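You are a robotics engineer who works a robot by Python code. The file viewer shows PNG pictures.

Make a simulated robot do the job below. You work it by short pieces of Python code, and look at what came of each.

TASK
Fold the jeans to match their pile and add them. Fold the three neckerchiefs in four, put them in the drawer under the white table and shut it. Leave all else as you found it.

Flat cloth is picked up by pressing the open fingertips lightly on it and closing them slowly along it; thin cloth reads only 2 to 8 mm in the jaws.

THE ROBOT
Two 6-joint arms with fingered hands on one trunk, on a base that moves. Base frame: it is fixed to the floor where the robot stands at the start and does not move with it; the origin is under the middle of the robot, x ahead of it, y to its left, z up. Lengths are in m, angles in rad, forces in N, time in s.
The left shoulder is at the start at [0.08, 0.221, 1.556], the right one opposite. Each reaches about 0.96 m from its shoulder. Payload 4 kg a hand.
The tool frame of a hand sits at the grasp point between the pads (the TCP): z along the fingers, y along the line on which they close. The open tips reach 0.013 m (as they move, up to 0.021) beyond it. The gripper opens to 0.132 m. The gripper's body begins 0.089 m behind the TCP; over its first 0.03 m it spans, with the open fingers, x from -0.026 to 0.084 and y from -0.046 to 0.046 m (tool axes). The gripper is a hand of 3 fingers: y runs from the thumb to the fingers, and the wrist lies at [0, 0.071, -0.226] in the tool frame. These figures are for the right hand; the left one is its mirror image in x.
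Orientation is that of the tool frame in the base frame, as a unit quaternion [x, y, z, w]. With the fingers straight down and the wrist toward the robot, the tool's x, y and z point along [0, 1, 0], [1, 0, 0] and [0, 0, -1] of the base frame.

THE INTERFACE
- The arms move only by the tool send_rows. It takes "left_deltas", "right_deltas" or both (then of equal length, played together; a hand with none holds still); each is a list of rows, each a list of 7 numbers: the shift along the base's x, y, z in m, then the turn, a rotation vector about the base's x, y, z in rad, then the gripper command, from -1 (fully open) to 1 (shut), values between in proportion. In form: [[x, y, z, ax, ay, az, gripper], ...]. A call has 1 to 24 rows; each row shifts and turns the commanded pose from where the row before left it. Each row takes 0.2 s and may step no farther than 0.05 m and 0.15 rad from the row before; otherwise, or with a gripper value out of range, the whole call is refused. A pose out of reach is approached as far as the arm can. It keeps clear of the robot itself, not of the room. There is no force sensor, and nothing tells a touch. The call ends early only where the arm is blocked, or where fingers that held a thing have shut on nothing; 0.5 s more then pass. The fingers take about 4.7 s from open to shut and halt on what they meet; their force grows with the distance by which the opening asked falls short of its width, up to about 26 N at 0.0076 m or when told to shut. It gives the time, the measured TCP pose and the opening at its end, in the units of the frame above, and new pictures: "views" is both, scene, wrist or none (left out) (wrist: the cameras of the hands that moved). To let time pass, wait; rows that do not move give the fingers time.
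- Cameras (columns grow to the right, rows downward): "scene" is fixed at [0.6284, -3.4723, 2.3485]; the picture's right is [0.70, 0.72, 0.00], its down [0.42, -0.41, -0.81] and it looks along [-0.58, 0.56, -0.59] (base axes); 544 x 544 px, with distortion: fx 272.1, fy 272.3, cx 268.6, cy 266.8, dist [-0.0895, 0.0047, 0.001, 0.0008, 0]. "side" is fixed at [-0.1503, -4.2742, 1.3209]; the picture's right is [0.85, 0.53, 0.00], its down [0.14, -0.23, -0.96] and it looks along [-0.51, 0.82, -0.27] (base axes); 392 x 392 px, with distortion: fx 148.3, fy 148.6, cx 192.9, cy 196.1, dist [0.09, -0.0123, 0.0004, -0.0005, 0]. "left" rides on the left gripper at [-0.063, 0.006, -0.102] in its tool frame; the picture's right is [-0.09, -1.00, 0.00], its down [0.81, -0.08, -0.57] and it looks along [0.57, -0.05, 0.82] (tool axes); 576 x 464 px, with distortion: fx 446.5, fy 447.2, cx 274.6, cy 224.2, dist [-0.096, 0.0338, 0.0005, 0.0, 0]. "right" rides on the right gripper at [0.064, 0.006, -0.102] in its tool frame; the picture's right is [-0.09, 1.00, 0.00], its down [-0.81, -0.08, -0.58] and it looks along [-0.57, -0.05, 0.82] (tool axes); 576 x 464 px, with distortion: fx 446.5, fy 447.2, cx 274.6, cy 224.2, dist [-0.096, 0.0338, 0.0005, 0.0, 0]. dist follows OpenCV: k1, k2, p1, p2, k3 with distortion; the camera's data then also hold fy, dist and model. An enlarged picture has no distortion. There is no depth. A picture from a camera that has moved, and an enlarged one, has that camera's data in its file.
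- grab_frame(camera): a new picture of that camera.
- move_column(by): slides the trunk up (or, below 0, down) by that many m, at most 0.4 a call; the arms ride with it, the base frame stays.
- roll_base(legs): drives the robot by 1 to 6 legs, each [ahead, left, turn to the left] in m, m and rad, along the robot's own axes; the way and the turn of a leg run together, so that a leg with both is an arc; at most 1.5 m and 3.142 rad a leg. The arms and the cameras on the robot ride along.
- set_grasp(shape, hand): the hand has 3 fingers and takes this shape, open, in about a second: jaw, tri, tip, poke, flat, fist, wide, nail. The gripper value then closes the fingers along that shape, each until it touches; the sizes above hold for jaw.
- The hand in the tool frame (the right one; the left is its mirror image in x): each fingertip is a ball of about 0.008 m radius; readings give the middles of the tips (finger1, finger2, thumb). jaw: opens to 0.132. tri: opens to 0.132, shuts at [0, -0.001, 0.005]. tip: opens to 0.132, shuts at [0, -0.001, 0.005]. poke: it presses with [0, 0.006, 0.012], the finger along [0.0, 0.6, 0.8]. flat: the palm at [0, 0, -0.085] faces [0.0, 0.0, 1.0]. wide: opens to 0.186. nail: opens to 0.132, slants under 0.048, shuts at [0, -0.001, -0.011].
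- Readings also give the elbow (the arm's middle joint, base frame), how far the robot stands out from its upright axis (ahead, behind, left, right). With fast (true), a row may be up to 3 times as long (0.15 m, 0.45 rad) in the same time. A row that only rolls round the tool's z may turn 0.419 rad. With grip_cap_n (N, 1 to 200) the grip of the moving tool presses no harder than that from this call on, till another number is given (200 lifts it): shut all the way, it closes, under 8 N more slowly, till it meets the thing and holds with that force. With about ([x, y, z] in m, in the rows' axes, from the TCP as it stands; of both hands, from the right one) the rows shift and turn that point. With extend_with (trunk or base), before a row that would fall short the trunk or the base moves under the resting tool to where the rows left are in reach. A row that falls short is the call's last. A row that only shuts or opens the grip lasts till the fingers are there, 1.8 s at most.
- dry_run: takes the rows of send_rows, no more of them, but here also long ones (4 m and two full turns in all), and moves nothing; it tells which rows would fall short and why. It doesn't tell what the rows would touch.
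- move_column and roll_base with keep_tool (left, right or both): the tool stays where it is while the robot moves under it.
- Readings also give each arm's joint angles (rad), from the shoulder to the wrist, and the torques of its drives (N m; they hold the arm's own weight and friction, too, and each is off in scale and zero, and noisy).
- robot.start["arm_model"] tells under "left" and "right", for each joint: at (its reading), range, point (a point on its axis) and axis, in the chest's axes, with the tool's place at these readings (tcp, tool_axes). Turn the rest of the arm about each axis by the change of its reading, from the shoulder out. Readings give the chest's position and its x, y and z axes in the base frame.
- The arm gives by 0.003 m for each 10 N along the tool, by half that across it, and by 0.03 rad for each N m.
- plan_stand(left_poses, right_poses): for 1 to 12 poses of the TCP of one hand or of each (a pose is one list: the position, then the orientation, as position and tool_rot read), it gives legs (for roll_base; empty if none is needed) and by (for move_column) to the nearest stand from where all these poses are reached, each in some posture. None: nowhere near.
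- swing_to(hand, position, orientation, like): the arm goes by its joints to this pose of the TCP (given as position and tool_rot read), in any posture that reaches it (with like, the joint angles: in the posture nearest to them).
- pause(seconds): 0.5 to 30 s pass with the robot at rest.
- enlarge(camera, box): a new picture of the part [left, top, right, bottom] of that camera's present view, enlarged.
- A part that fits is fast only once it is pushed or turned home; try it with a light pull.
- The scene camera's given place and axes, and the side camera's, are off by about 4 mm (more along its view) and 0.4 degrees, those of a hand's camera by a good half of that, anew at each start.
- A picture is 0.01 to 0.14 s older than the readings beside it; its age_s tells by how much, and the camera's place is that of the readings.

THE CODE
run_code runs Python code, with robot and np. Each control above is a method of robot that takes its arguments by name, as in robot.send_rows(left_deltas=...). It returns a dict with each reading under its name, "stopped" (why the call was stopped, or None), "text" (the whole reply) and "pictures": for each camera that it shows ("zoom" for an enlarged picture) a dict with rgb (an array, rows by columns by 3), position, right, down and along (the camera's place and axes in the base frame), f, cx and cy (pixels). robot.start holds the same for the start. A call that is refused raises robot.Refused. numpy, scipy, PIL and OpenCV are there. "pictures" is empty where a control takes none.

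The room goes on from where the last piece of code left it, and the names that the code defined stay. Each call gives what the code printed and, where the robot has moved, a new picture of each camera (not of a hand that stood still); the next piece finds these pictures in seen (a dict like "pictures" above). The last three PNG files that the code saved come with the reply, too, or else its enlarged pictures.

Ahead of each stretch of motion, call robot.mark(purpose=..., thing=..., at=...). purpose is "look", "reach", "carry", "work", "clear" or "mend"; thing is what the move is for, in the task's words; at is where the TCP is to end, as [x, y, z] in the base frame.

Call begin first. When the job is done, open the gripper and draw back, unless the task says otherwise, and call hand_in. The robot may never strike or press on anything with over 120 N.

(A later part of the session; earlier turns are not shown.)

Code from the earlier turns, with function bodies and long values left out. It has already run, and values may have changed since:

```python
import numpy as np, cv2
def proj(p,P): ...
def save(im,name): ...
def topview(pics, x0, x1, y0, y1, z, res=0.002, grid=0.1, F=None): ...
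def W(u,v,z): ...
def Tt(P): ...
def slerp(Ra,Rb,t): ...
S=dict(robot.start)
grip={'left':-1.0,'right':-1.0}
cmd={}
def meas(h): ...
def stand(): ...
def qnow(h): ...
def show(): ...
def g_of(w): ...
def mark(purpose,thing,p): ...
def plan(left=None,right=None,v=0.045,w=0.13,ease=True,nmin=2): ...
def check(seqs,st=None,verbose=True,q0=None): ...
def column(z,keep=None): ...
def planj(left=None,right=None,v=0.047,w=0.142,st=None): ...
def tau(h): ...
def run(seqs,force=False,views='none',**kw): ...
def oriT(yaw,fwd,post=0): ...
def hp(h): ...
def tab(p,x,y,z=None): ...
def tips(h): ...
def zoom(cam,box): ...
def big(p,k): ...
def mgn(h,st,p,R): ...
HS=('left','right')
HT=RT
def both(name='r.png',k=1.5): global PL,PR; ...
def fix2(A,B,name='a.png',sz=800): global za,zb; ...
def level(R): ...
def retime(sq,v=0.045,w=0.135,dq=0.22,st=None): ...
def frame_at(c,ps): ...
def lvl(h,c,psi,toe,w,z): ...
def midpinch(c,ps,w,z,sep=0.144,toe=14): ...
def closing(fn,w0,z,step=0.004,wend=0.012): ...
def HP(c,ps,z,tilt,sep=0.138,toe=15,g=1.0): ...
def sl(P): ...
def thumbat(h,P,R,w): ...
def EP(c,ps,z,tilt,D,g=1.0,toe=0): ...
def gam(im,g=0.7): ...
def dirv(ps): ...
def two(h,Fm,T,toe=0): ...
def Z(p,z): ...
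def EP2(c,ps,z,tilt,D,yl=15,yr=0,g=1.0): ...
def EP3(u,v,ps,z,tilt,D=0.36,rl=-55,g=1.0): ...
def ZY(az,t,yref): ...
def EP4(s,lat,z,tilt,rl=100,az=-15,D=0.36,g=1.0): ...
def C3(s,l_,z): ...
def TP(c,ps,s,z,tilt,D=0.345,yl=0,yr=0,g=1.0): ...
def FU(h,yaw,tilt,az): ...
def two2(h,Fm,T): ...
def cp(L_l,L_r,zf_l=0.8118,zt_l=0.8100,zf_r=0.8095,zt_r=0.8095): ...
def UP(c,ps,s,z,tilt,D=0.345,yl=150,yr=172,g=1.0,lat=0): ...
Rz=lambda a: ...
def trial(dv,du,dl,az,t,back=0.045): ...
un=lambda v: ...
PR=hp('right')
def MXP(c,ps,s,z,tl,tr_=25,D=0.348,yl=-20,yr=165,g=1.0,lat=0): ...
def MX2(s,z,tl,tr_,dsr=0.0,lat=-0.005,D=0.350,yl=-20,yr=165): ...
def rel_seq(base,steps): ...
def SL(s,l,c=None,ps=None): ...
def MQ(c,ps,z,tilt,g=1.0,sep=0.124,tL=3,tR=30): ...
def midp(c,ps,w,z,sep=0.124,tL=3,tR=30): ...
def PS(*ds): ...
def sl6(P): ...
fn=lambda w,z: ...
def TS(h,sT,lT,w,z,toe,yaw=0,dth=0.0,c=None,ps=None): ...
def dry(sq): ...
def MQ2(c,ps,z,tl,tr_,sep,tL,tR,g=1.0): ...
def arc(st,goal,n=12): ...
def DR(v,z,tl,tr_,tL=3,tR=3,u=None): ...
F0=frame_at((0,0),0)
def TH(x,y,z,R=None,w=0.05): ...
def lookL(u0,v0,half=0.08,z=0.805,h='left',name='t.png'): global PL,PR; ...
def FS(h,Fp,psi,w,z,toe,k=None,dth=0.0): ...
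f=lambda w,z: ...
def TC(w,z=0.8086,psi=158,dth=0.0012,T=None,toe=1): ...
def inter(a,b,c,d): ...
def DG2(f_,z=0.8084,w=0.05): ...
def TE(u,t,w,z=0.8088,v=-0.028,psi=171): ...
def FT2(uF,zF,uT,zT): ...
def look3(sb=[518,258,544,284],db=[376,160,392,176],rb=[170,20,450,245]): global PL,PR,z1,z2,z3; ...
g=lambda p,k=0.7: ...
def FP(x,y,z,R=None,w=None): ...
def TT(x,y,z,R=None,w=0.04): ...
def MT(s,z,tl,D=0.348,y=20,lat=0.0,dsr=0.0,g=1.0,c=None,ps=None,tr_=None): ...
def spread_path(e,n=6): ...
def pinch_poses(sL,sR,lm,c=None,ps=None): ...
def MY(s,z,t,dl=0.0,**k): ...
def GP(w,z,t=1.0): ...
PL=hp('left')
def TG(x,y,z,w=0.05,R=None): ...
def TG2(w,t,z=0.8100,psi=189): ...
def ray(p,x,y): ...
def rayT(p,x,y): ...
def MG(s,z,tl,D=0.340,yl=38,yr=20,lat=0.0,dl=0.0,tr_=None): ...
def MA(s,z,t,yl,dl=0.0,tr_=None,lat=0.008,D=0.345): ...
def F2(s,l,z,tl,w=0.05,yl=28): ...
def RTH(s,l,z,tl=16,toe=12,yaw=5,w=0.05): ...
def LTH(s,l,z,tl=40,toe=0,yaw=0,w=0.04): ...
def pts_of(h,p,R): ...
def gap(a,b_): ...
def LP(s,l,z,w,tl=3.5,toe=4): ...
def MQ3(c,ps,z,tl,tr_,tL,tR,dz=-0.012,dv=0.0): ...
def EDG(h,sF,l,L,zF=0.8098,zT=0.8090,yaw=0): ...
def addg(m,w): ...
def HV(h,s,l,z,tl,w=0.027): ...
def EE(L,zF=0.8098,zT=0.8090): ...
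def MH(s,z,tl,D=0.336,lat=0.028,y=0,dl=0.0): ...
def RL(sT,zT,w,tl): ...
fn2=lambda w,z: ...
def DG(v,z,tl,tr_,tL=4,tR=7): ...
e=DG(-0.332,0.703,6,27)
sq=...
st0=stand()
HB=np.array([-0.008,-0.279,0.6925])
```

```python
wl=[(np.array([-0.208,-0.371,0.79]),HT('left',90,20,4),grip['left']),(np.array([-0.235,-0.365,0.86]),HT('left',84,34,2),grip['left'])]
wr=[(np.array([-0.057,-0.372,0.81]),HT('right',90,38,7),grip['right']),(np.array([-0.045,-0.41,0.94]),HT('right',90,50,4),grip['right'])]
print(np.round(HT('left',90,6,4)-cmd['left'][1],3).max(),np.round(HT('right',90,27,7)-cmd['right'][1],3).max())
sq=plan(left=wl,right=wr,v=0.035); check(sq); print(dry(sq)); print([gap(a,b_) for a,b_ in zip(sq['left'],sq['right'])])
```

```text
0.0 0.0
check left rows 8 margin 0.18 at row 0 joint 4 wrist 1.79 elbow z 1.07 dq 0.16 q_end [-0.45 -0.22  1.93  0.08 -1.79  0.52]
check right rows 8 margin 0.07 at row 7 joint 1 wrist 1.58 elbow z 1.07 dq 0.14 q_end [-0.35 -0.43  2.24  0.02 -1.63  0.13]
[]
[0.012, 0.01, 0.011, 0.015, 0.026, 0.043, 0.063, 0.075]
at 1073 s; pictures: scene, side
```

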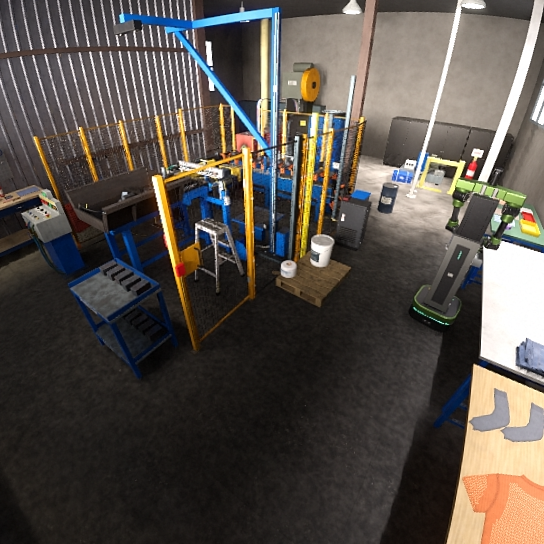

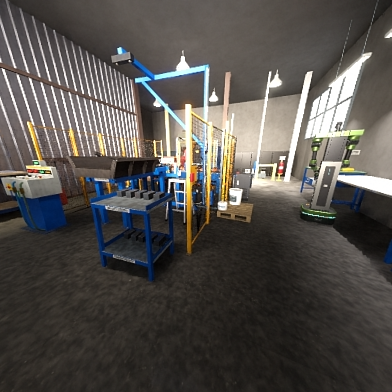

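```python
wl=[(np.array([-0.214,-0.371,0.79]),HT('left',90,20,4),grip['left']),(np.array([-0.245,-0.36,0.86]),HT('left',84,34,2),grip['left'])]
wr=[(np.array([-0.054,-0.372,0.82]),HT('right',90,40,7),grip['right']),(np.array([-0.005,-0.385,0.96]),HT('right',88,58,4),grip['right'])]
sq=plan(left=wl,right=wr,v=0.035); r_=check(sq); print(dry(sq)); print([gap(a,b_) for a,b_ in zip(sq['left'],sq['right'])])
print(np.array([s[0] for s in sq['right']]).round(3))
if min(x[0] for x in r_.values())>0.1:
    mark('clear','green neckerchief',wl[-1][0]); run(sq); both()
    save(topview([PL,PR],-0.34,0.06,-0.52,-0.02,0.68,res=0.0005,grid=0.05,F=F0),'top.png')
```

```text
check left rows 8 margin 0.18 at row 0 joint 4 wrist 1.79 elbow z 1.07 dq 0.16 q_end [-0.41 -0.22  1.93  0.08 -1.79  0.48]
check right rows 8 margin 0.05 at row 7 joint 1 wrist 1.49 elbow z 1.07 dq 0.16 q_end [-0.19 -0.45  2.25  0.04 -1.49 -0.  ]
[]
[0.013, 0.015, 0.021, 0.03, 0.046, 0.068, 0.095, 0.109]
[[-0.057 -0.371  0.75 ]
 [-0.056 -0.371  0.784]
 [-0.054 -0.372  0.817]
 [-0.05  -0.373  0.85 ]
 [-0.041 -0.375  0.882]
 [-0.029 -0.379  0.914]
 [-0.013 -0.383  0.945]
 [-0.005 -0.385  0.96 ]]
at 1073 s; pictures: scene, side
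```

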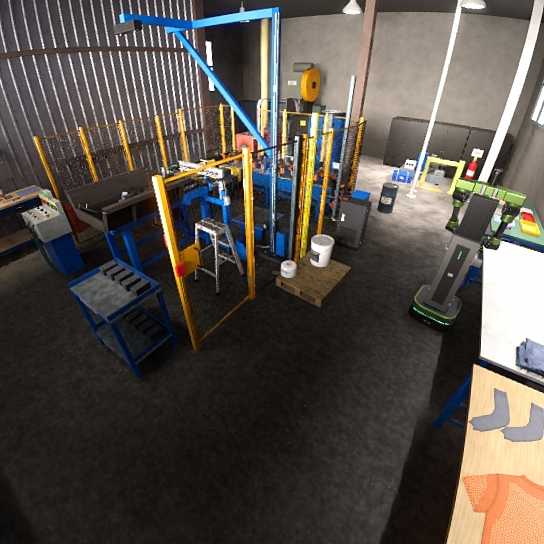

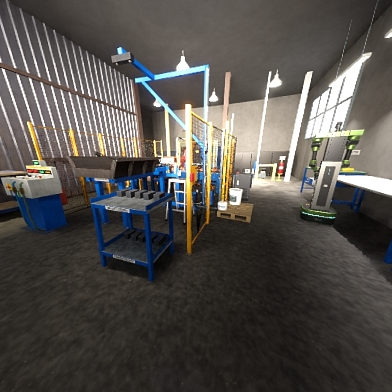

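```python
res=[]
for u in (-0.02,0.04,0.10):
  for v in (-0.38,-0.32,-0.26):
    for z in (0.96,1.0):
      for tl in (45,55,65):
        for ps in (75,88,100):
            m,q=mgn('right',stand(),np.array([u,v,z]),HT('right',ps,tl,0))
            res.append((round(float(m),2),u,v,z,tl,ps))
res.sort(key=lambda r:-r[0]); print(res[:25])
```

```text
[(0.42, 0.1, -0.26, 1.0, 65, 100), (0.4, -0.02, -0.26, 1.0, 65, 75), (0.4, 0.1, -0.26, 0.96, 65, 100), (0.39, 0.1, -0.26, 1.0, 65, 88), (0.38, 0.04, -0.26, 1.0, 65, 100), (0.38, 0.1, -0.26, 1.0, 65, 75), (0.37, -0.02, -0.26, 0.96, 55, 88), (0.37, -0.02, -0.26, 0.96, 55, 100), (0.37, -0.02, -0.26, 0.96, 65, 75), (0.37, 0.04, -0.26, 0.96, 55, 88), (0.37, 0.04, -0.26, 1.0, 65, 75), (0.37, 0.1, -0.26, 0.96, 55, 75), (0.37, 0.1, -0.26, 0.96, 55, 88), (0.37, 0.1, -0.26, 0.96, 65, 88), (0.36, -0.02, -0.26, 1.0, 65, 88), (0.36, -0.02, -0.26, 1.0, 65, 100), (0.36, 0.04, -0.26, 0.96, 55, 75), (0.36, 0.04, -0.26, 0.96, 55, 100), (0.36, 0.04, -0.26, 0.96, 65, 100), (0.36, 0.04, -0.26, 1.0, 65, 88), (0.36, 0.1, -0.26, 0.96, 65, 75), (0.35, -0.02, -0.26, 0.96, 55, 75), (0.35, 0.04, -0.26, 0.96, 65, 75), (0.35, 0.1, -0.26, 0.96, 55, 100), (0.34, -0.02, -0.26, 0.96, 65, 88)]
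at 1073 s; pictures: none, as the robot has not moved
```

```python
wl=[(np.array([-0.214,-0.371,0.79]),HT('left',90,20,4),grip['left']),(np.array([-0.232,-0.365,0.835]),HT('left',87,28,3),grip['left']),(np.array([-0.26,-0.35,0.86]),HT('left',80,34,2),grip['left'])]
wr=[(np.array([-0.054,-0.368,0.82]),HT('right',90,38,7),grip['right']),(np.array([-0.02,-0.335,0.91]),HT('right',89,49,4),grip['right']),(np.array([0.08,-0.28,0.99]),HT('right',88,60,0),grip['right'])]
sq=plan(left=wl,right=wr,v=0.04); r_=check(sq); print(dry(sq)); print([gap(a,b_) for a,b_ in zip(sq['left'],sq['right'])])
print(np.array([s[0] for s in sq['right']]).round(3))
if min(x[0] for x in r_.values())>0.1:
    mark('clear','green neckerchief',wl[-1][0]); run(sq); both()
    save(topview([PL],-0.36,0.06,-0.52,-0.02,0.68,res=0.0005,grid=0.05,F=F0),'top.png')
```

```text
check left rows 10 margin 0.18 at row 0 joint 4 wrist 1.80 elbow z 1.07 dq 0.17 q_end [-0.34 -0.22  1.93  0.06 -1.8   0.33]
check right rows 10 margin 0.27 at row 4 joint 1 wrist 1.59 elbow z 1.07 dq 0.16 q_end [ 0.03 -0.13  2.08  0.06 -1.6  -0.16]
[]
[0.012, 0.014, 0.019, 0.03, 0.051, 0.076, 0.107, 0.142, 0.182, 0.204]
[[-0.057 -0.371  0.752]
 [-0.056 -0.37   0.789]
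 [-0.054 -0.368  0.824]
 [-0.046 -0.359  0.858]
 [-0.031 -0.345  0.891]
 [-0.014 -0.331  0.918]
 [ 0.007 -0.317  0.942]
 [ 0.033 -0.303  0.964]
 [ 0.063 -0.288  0.982]
 [ 0.08  -0.28   0.99 ]]
at 1076 s; pictures: scene, right, left, side, r.png, top.png
```

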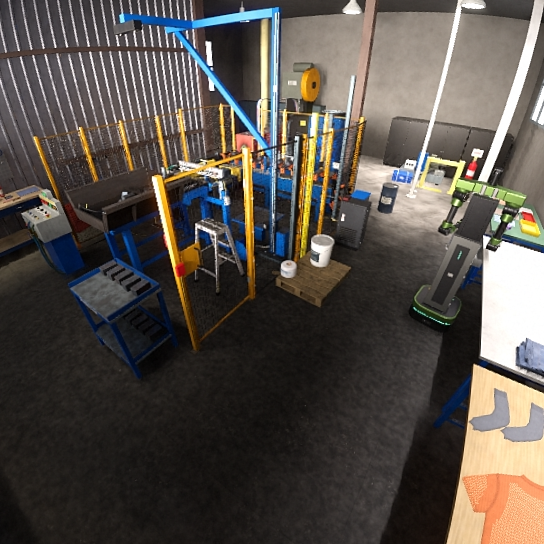

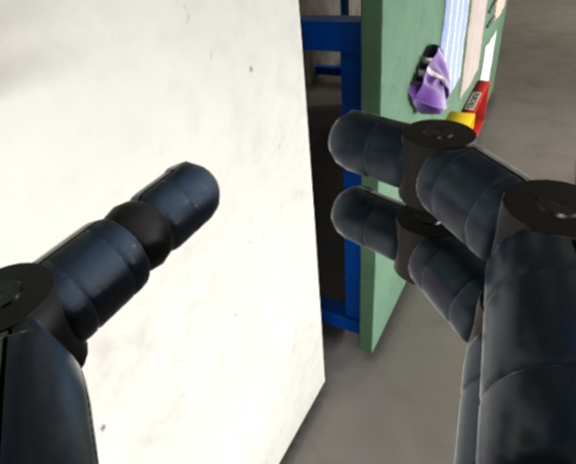

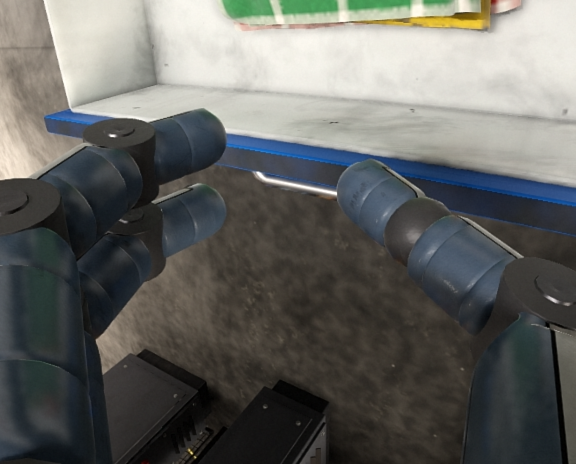

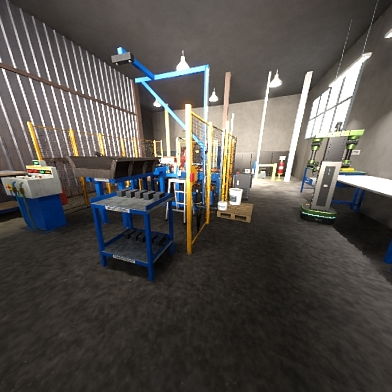

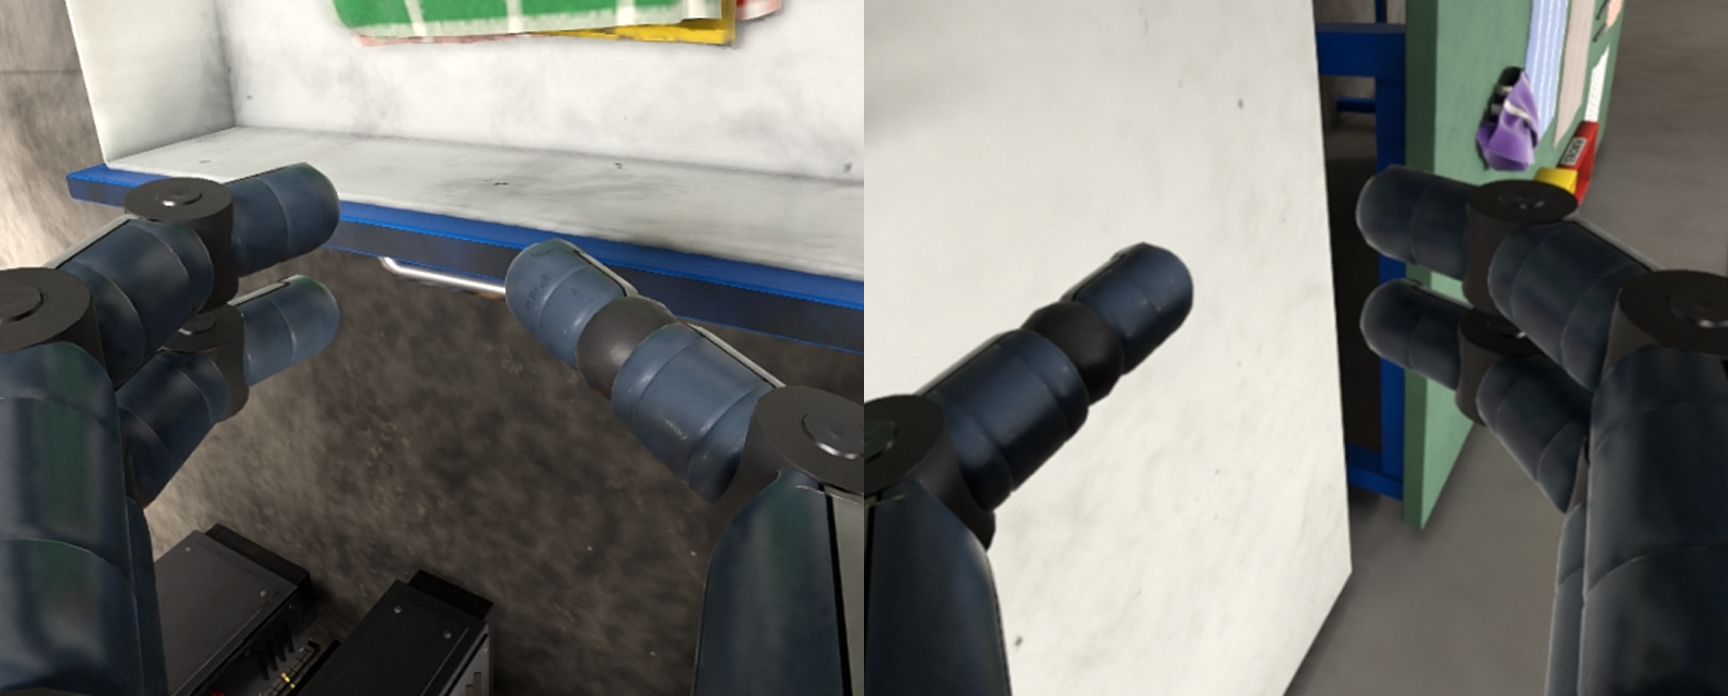

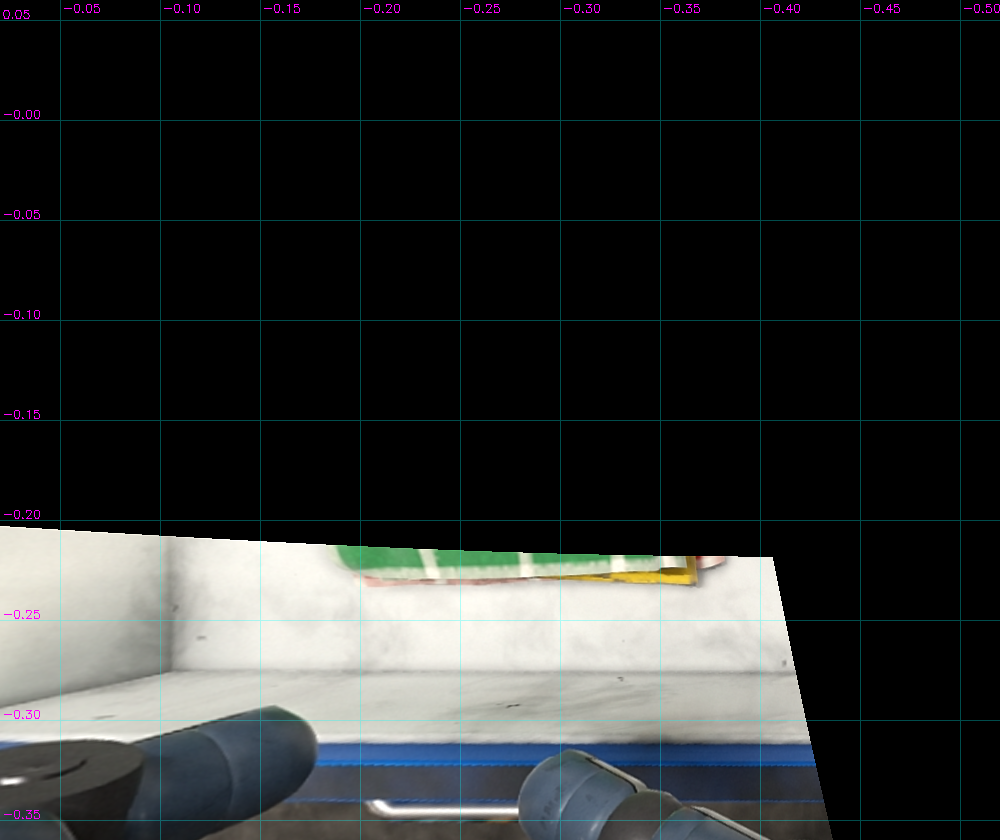

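```python
fix2([440,205,510,275],[320,155,365,200])
PL0=PL
print(tab(PL0,260,180,0.6925),tab(PL0,300,187,0.6925),tab(PL0,335,195,0.6925))
```

```text
[-0.34088628 -0.21947473  0.6925    ] [-0.33992282 -0.25556287  0.6925    ] [-0.34054975 -0.28410852  0.6925    ]
at 1076 s; pictures: a.png
```

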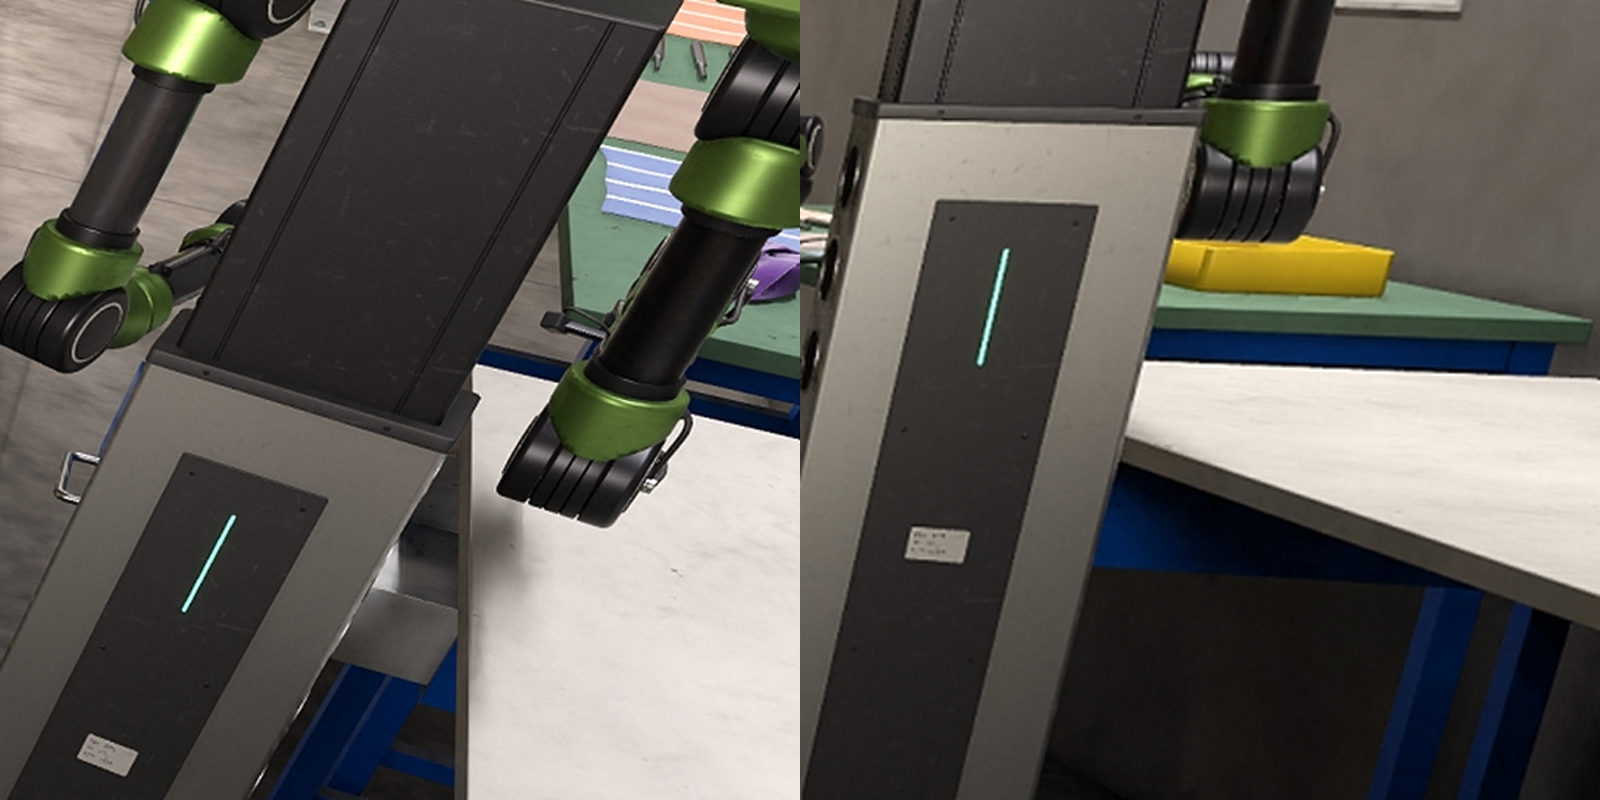

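```python
def vproj(p,R,P):
    c=p+R@np.array([-0.063,0.006,-0.102]); d=R.T@(np.array(P)-c)
    x=d@np.array([-0.09,-1,0]); y=d@np.array([0.81,-0.08,-0.57]); z=d@np.array([0.57,-0.05,0.82])
    return (round(274.6+446.5*x/z),round(224.2+447*y/z))
cs=[(-0.235,-0.165,0.69),(-0.235,-0.38,0.69),(-0.03,-0.165,0.69),(-0.03,-0.38,0.69)]
st=stand(); stl=(st[0],st[1],st[2],1.39)
for p in ([-0.30,-0.33,0.87],[-0.33,-0.33,0.87],[-0.33,-0.33,0.83]):
    for tl,ps in ((45,10),(45,0),(45,-10),(50,0),(40,0),(50,-10)):
        R=oriT(0,tl,ps); p=np.array(p)
        print(p,tl,ps,[vproj(p,R,c) for c in cs],round(mgn('left',st,p,R)[0],2),round(mgn('left',stl,p-[0,0,0.06],R)[0],2))
```

```text
[-0.3  -0.33  0.87] 45 10 [(334, 237), (460, -59), (186, 116), (210, -151)] 0.33 0.33
[-0.3  -0.33  0.87] 45 0 [(357, 267), (437, -38), (201, 168), (199, -75)] 0.31 0.31
[-0.3  -0.33  0.87] 45 -10 [(386, 295), (418, -15), (220, 216), (196, -8)] 0.3 0.3
[-0.3  -0.33  0.87] 50 0 [(377, 275), (469, -34), (228, 168), (236, -71)] 0.34 0.34
[-0.3  -0.33  0.87] 40 0 [(338, 261), (405, -42), (173, 169), (162, -79)] 0.28 0.28
[-0.3  -0.33  0.87] 50 -10 [(405, 305), (449, -11), (244, 217), (230, -6)] 0.31 0.31
[-0.33 -0.33  0.87] 45 10 [(308, 216), (412, -77), (169, 102), (185, -160)] 0.32 0.32
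[-0.33 -0.33  0.87] 45 0 [(329, 249), (389, -46), (184, 157), (177, -78)] 0.3 0.31
[-0.33 -0.33  0.87] 45 -10 [(354, 280), (372, -14), (203, 208), (176, -8)] 0.29 0.29
[-0.33 -0.33  0.87] 50 0 [(349, 255), (421, -41), (212, 157), (214, -74)] 0.32 0.32
[-0.33 -0.33  0.87] 40 0 [(308, 244), (358, -49), (155, 158), (138, -82)] 0.28 0.28
[-0.33 -0.33  0.87] 50 -10 [(374, 288), (402, -10), (228, 208), (211, -5)] 0.3 0.3
[-0.33 -0.33  0.83] 45 10 [(274, 233), (369, -83), (134, 109), (136, -171)] 0.35 0.35
[-0.33 -0.33  0.83] 45 0 [(297, 268), (346, -47), (152, 167), (133, -82)] 0.41 0.41
[-0.33 -0.33  0.83] 45 -10 [(323, 302), (330, -12), (172, 220), (136, -7)] 0.41 0.41
[-0.33 -0.33  0.83] 50 0 [(315, 273), (375, -44), (180, 165), (171, -78)] 0.41 0.41
[-0.33 -0.33  0.83] 40 0 [(278, 265), (317, -51), (122, 170), (92, -86)] 0.4 0.4
[-0.33 -0.33  0.83] 50 -10 [(340, 308), (358, -9), (197, 219), (172, -5)] 0.41 0.41
at 1076 s; pictures: none, as the robot has not moved
```

```python
mark('reach','drawer handle',(-0.336,-0.279,0.69))
sq=planj(left=[(np.array([-0.33,-0.375,0.86]),oriT(0,43,0),g_of(0.036))]); r_=check(sq); print(dry(sq)); print(np.array([s[0] for s in sq['left']]).round(3))
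if min(x[0] for x in r_.values())>0.1 and min(s[0][2] for s in sq['left'])>0.83:
    run(sq); PL=hp('left')
    save(big(PL,2)['rgb'],'a.png')
    save(topview([PL],-0.36,0.06,-0.52,-0.02,0.685,res=0.0005,grid=0.05,F=F0),'top.png')
```

```text
check left rows 11 margin 0.21 at row 0 joint 4 wrist 1.67 elbow z 1.08 dq 0.19 q_end [ 0.2  -0.22  1.89  0.05 -1.67 -1.59]
[]
[[-0.26  -0.347  0.86 ]
 [-0.26  -0.341  0.86 ]
 [-0.262 -0.338  0.861]
 [-0.265 -0.337  0.861]
 [-0.27  -0.338  0.862]
 [-0.277 -0.341  0.862]
 [-0.285 -0.346  0.862]
 [-0.296 -0.353  0.862]
 [-0.308 -0.361  0.862]
 [-0.322 -0.37   0.861]
 [-0.33  -0.375  0.86 ]]
at 1079 s; pictures: scene, left, side, a.png, top.png
```

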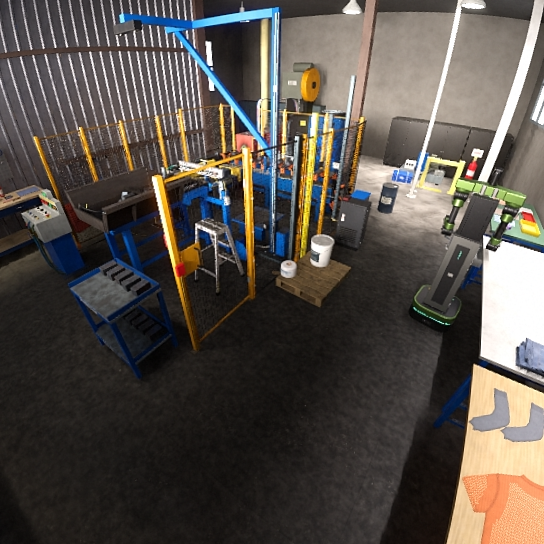

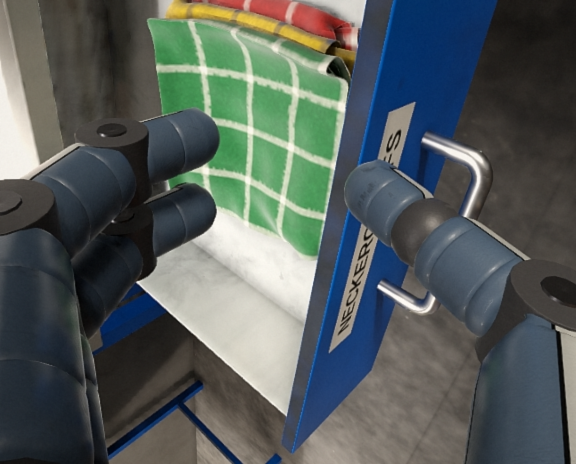

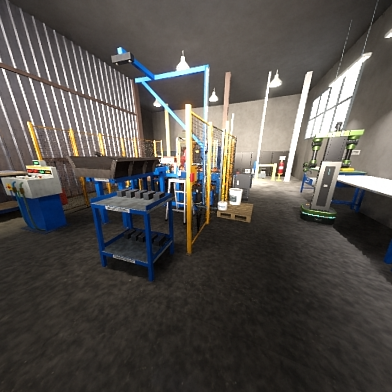

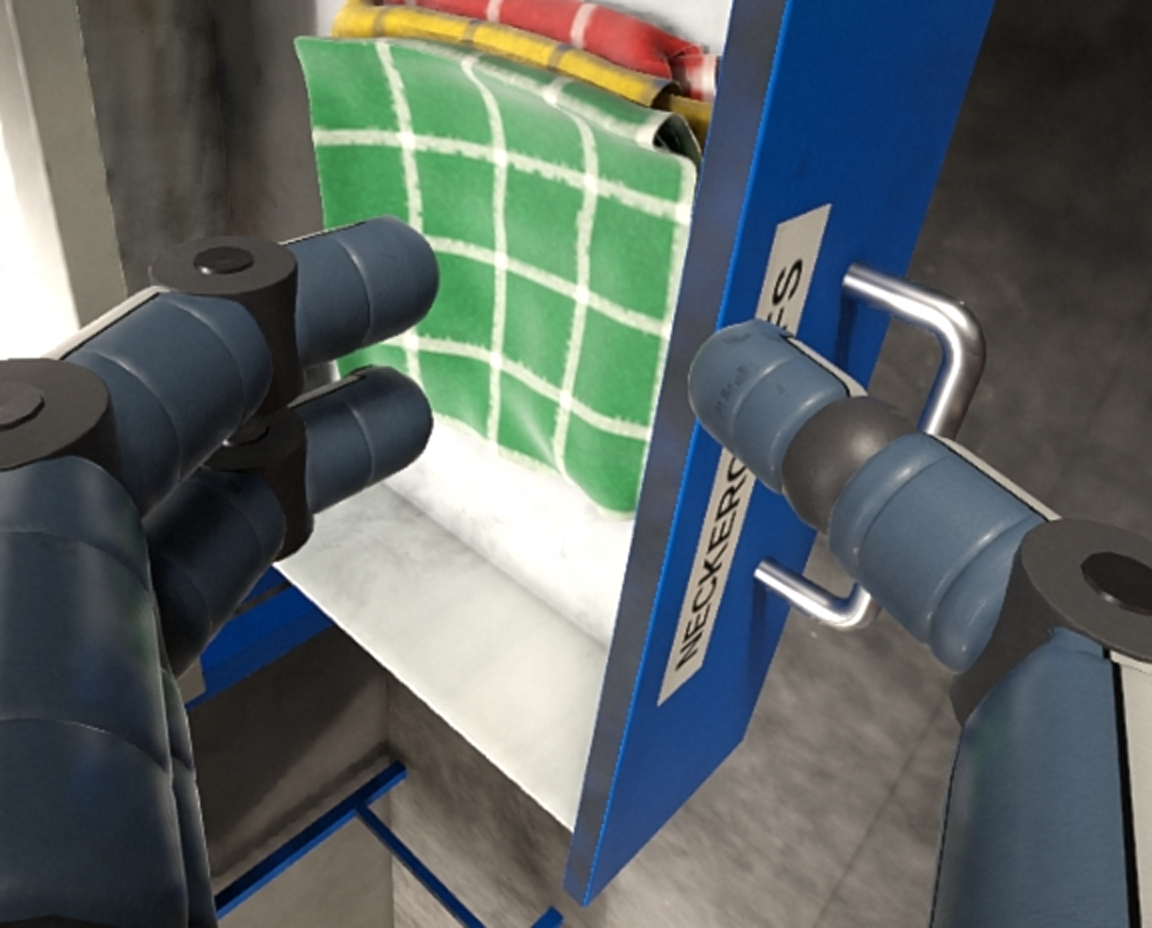

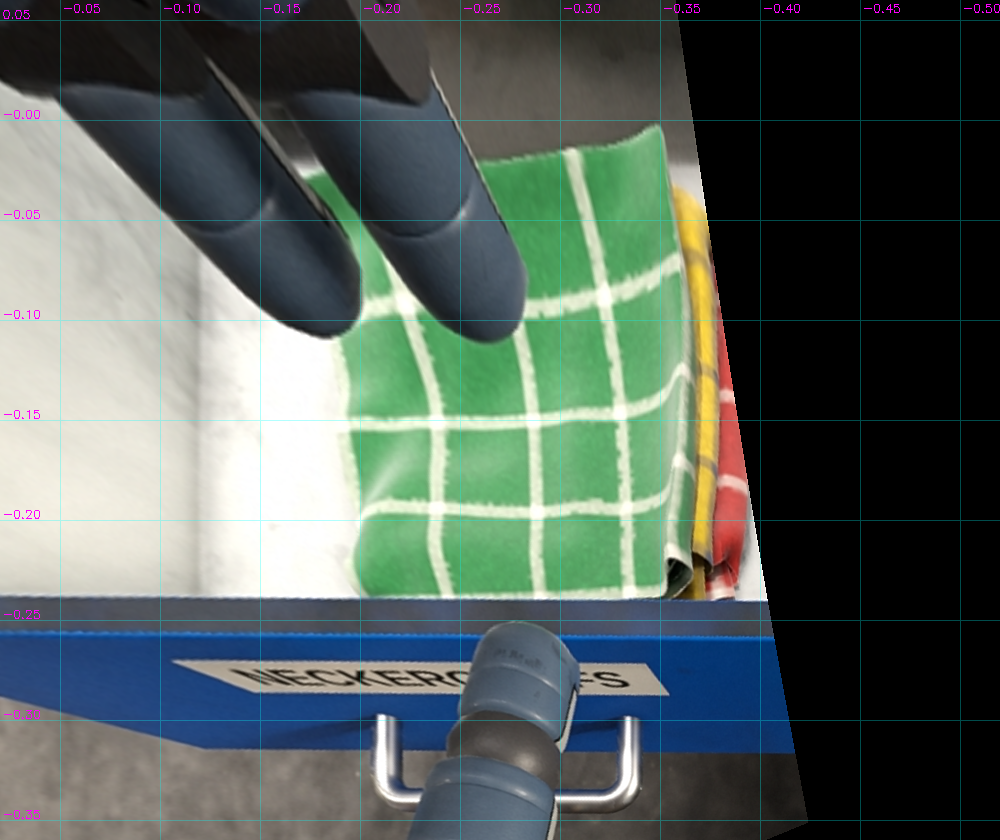

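```python
z1=zoom('left',[135,0,375,180]); save(big(z1,2)['rgb'],'a.png')
PL1=PL
for nm,(x,y) in {'bar near bend':(484,170),'bar mid':(470,212),'bar far bend':(428,303)}.items(): print(nm,tab(PL1,x,y,0.6925).round(4))
for zz in (0.69,0.70,0.71,0.72,0.73): print(zz,tab(PL1,148,19,zz).round(3),tab(PL1,347,83,zz).round(3))
print(PL1['position'],Tt(PL1['position']))
```

```text
bar near bend [-0.3414 -0.3335  0.6925]
bar mid [-0.3427 -0.3058  0.6925]
bar far bend [-0.3395 -0.228   0.6925]
0.69 [-0.013 -0.352  0.69 ] [-0.24  -0.353  0.69 ]
0.7 [-0.028 -0.355  0.7  ] [-0.247 -0.356  0.7  ]
0.71 [-0.043 -0.359  0.71 ] [-0.253 -0.36   0.71 ]
0.72 [-0.059 -0.362  0.72 ] [-0.259 -0.363  0.72 ]
0.73 [-0.074 -0.366  0.73 ] [-0.265 -0.367  0.73 ]
[ 0.1858 -0.1992  0.9391] [-0.39690124 -0.43872028  0.9391    ]
at 1079 s; pictures: a.png
```

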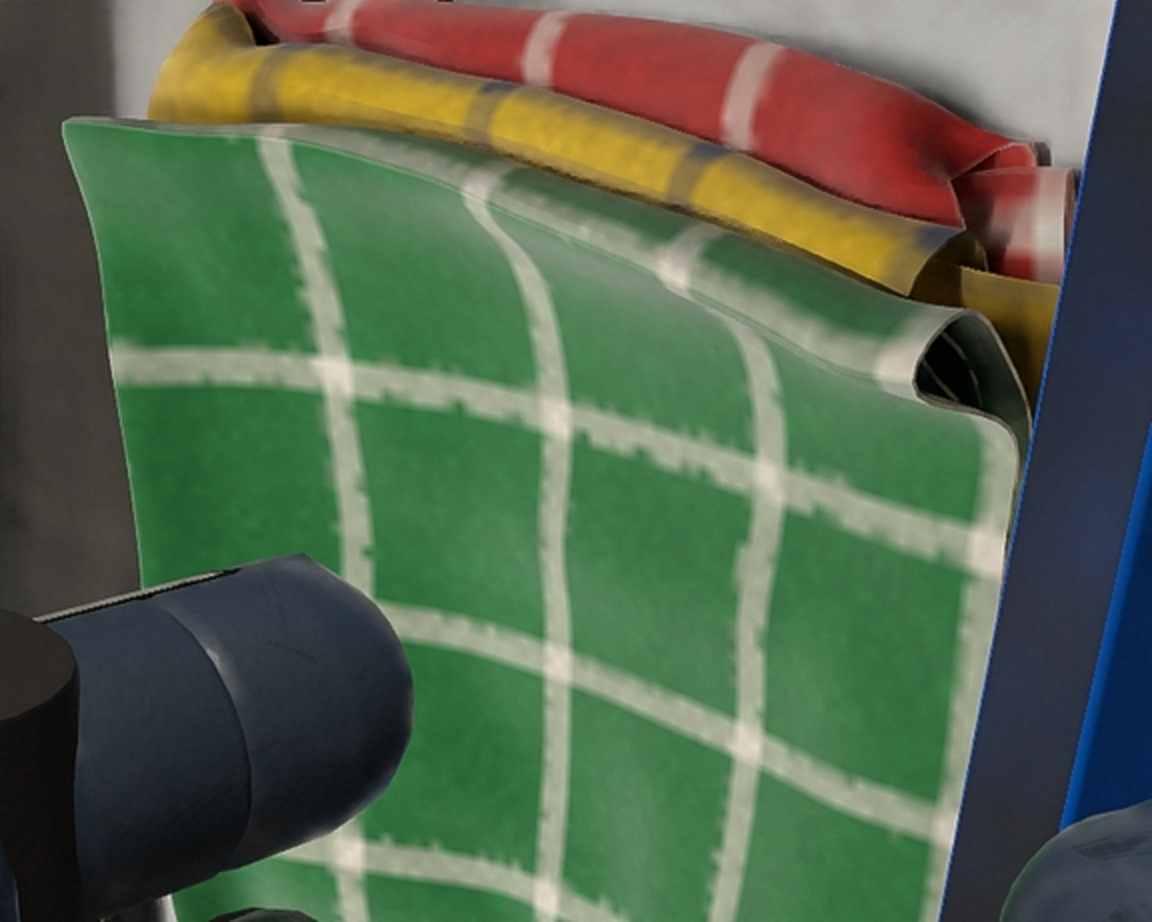

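```python
HB2=np.array([-0.342,-0.281,0.6925]); RH=oriT(0,60,0); zc=1.38
st=stand(); stl=(st[0],st[1],st[2],zc)
print([round(mgn('left',stl,HB2+0.007*RH[:,2]+[d,0,0],RH)[0],2) for d in (-0.05,0,0.1,0.2,0.3,0.35)])
pre=HB2-0.045*RH[:,2]; up=pre+[0,0,st[3]-zc]
sq=plan(left=[(np.array([-0.37,-0.325,0.83]),oriT(0,52,0),g_of(0.036)),(up,RH,g_of(0.036))],v=0.04); r_=check(sq); print(dry(sq)); print(np.array([s[0] for s in sq['left']]).round(3))
if min(x[0] for x in r_.values())>0.1:
    run(sq); column(zc); show(); PL=hp('left'); bl=big(PL,2); im=bl['rgb'].copy()
    for t in np.linspace(-0.05,0.05,5):
        x,y=proj(bl,W(*(HB2+[0,t,0]))); cv2.circle(im,(int(x),int(y)),4,(255,0,0),-1)
    save(im,'r.png')
```

```text
[np.float64(0.67), np.float64(0.64), np.float64(0.63), np.float64(0.67), np.float64(0.45), np.float64(0.24)]
check left rows 5 margin 0.32 at row 0 joint 1 wrist 1.42 elbow z 1.07 dq 0.22 q_end [ 0.46  0.14  1.17  0.34 -1.42 -1.93]
[]
[[-0.342 -0.363  0.855]
 [-0.363 -0.339  0.84 ]
 [-0.373 -0.316  0.822]
 [-0.38  -0.292  0.798]
 [-0.381 -0.281  0.785]]
t 1082.1 stand [-0.223 -0.794  1.394  1.38 ]
  left p [-0.3815 -0.2805  0.7153] z [ 0.87 -0.   -0.5 ] y [ 0.5  -0.01  0.87] w 0.0341 dcmd [0. 0. 0.] q [ 0.46  0.14  1.18  0.34 -1.42 -1.93]
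  right p [ 0.0796 -0.2809  0.9211] z [ 0.03  0.86 -0.5 ] y [0.02 0.5  0.87] w 0.0304 dcmd [0. 0. 0.] q [ 0.03 -0.14  2.1   0.05 -1.61 -0.16]
at 1082 s; pictures: scene, right, left, side, r.png
```

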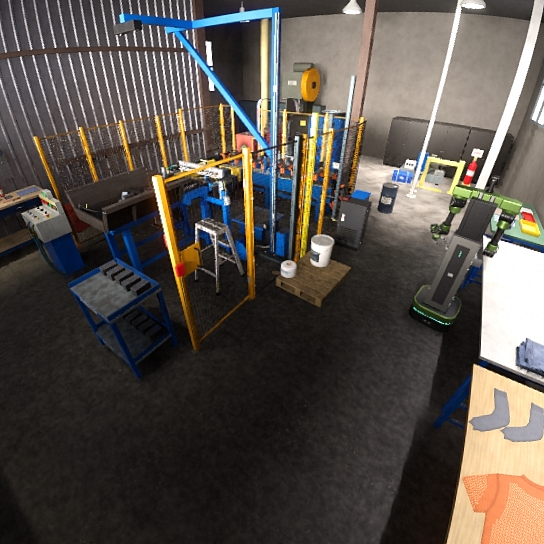

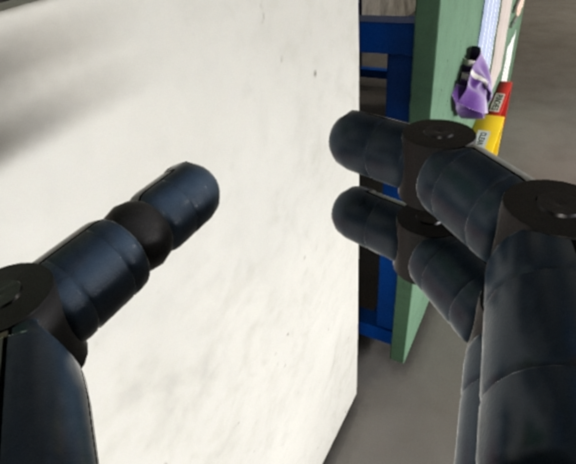

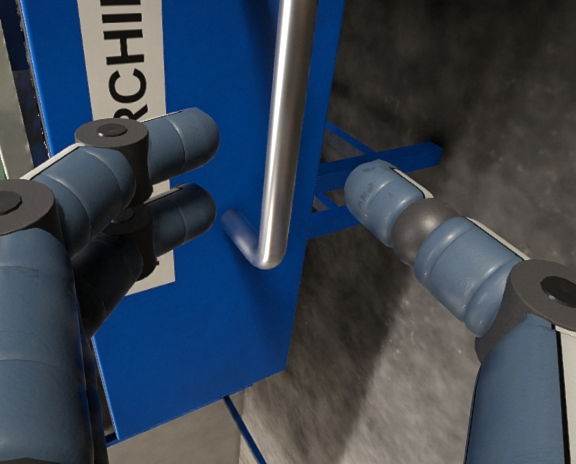

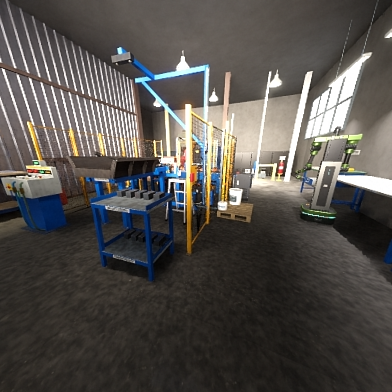

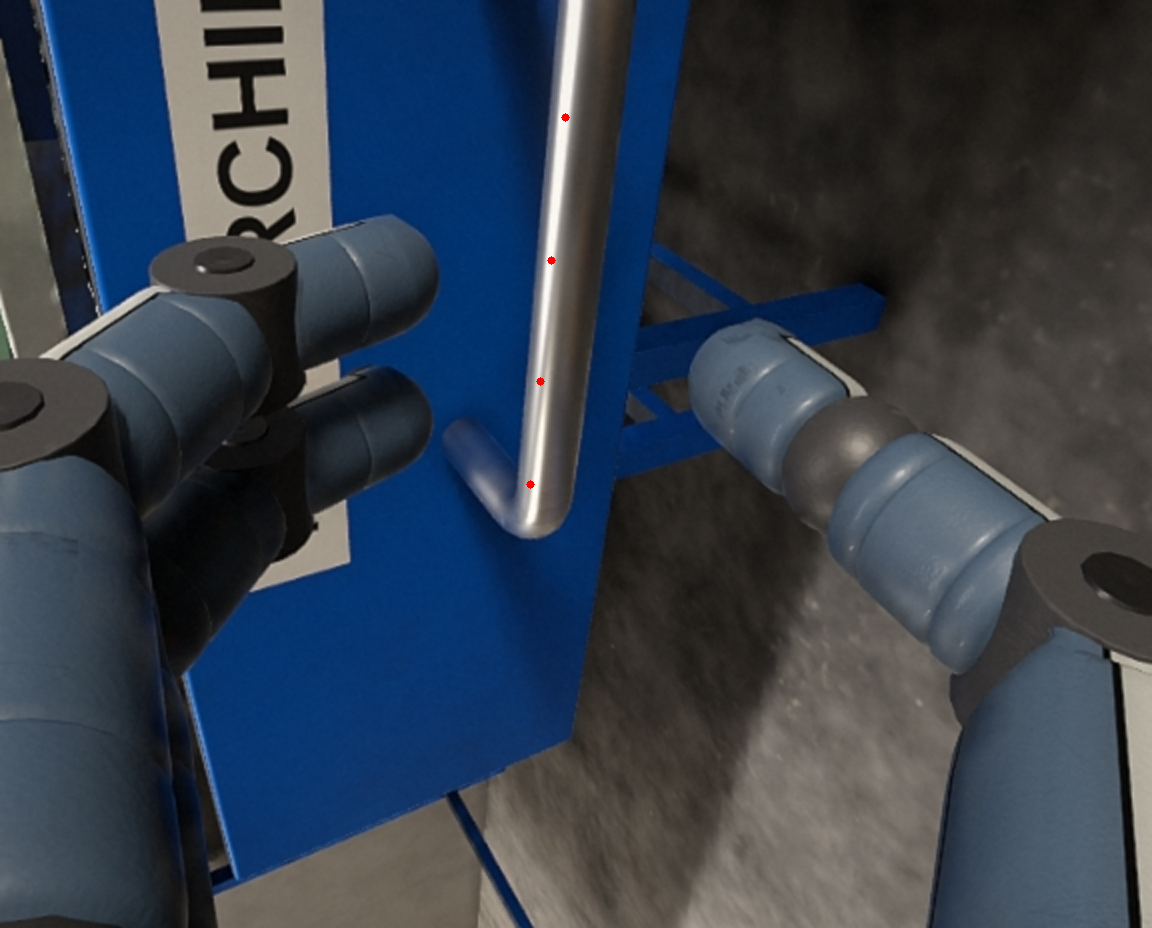

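```python
HB2=np.array([-0.343,-0.281,0.690]); pg=HB2+0.003*RH[:,2]
sq=plan(left=[(pg,RH,g_of(0.036))],v=0.018,nmin=3); sq['left']+=[(pg,RH,1.0)]*2; run(sq,grip_cap_n=200); show()
t0=tau('left'); e0=meas('left')[0]-cmd['left'][0]
print(S['left_grip_width'])
if S['left_grip_width']>0.005:
    mark('work','drawer',pg+[0.337,0,0])
    ds=np.cumsum([0.005,0.01,0.015,0.02]+[0.025]*9+[0.02,0.012,0.008])
    sq={'left':[(pg+[d,0,0],RH,1.0) for d in ds]}; print(ds[-1]); check(sq); run(sq); show()
    print(((meas('left')[0]-cmd['left'][0]-e0)*1000).round(1),(tau('left')-t0).round(1))
    PL=hp('left'); fix2([455,225,515,285],[320,155,365,200])
```

```text
t 1085.1 stand [-0.223 -0.794  1.394  1.38 ]
  left p [-0.3348 -0.2824  0.6839] z [ 0.87 -0.   -0.5 ] y [0.5  0.01 0.87] w 0.0023 dcmd [ 5.6 -1.4 -4.6] q [ 0.35  0.14  1.07  0.36 -1.3  -1.86]
  right p [ 0.0816 -0.2806  0.9196] z [ 0.03  0.86 -0.5 ] y [0.02 0.5  0.86] w 0.0304 dcmd [ 2.   0.3 -1.5] q [ 0.03 -0.14  2.1   0.05 -1.61 -0.16]
0.0023
at 1085 s; pictures: scene, left, side
```

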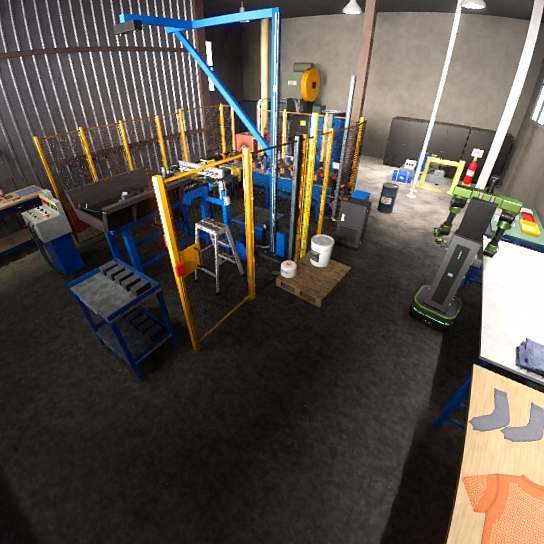

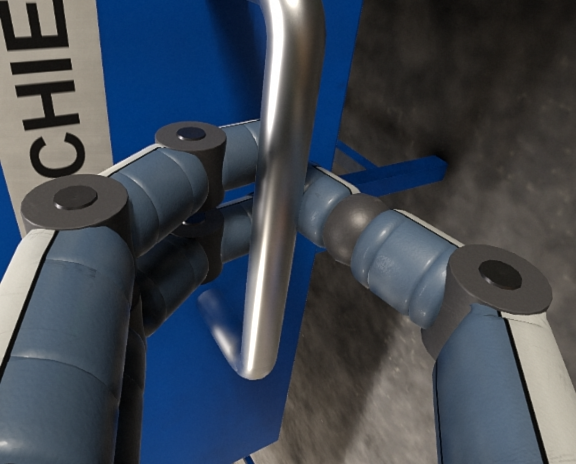

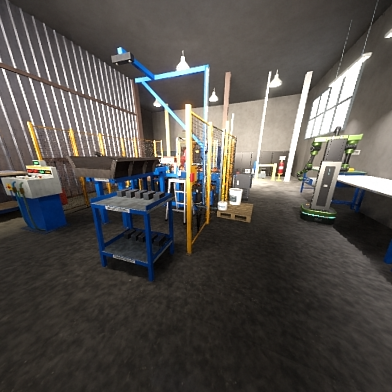

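```python
for ps in (0,6,12):
    print(ps,[round(mgn('left',stand(),np.array([u,-0.282,0.681]),oriT(0,60,ps))[0],2) for u in (-0.31,-0.1,0.0,0.024,0.03)])
RE=oriT(0,60,8)
us=-0.3404+np.cumsum([0.008,0.008,0.008,0.01,0.015,0.02]+[0.025]*9+[0.02,0.012,0.008])
seq=[]
for u in us:
    f=min(1,(u+0.3404)/0.024); k=np.clip((u+0.30)/0.28,0,1)
    seq.append((np.array([u,-0.282,0.6885*(1-f)+0.681*f]),slerp(RH,RE,k),1.0))
sq={'left':seq}; print(us[-1]); r_=check(sq); print(dry(sq))
if min(x[0] for x in r_.values())>0.1:
    mark('work','drawer',(0.022,-0.282,0.681)); run(sq); show(); print((tau('left')-t0).round(1))
    PL=hp('left'); fix2([455,225,515,285],[320,155,365,200])
```

```text
0 [np.float64(0.64), np.float64(0.57), np.float64(0.25), np.float64(0.07), np.float64(-0.01)]
6 [np.float64(0.59), np.float64(0.64), np.float64(0.36), np.float64(0.23), np.float64(0.2)]
12 [np.float64(0.54), np.float64(0.65), np.float64(0.44), np.float64(0.33), np.float64(0.3)]
-0.006399999999999961
check left rows 18 margin 0.41 at row 17 joint 2 wrist 0.89 elbow z 1.01 dq 0.07 q_end [-0.44  0.35  0.76  0.33 -0.89 -0.99]
[]
t 1089.2 stand [-0.223 -0.794  1.394  1.38 ]
  left p [-0.0114 -0.284   0.6795] z [ 0.86  0.12 -0.5 ] y [0.49 0.07 0.87] w 0.0042 dcmd [-5.  -2.  -1.5] q [-0.43  0.33  0.78  0.33 -0.9  -1.01]
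  right p [ 0.0797 -0.281   0.9202] z [ 0.03  0.87 -0.5 ] y [0.02 0.5  0.87] w 0.0304 dcmd [ 0.2 -0.1 -0.9] q [ 0.03 -0.14  2.09  0.05 -1.61 -0.16]
[-8.8  3.9 -1.1  1.6  1.8  0.3]
at 1089 s; pictures: scene, left, side, a.png
```

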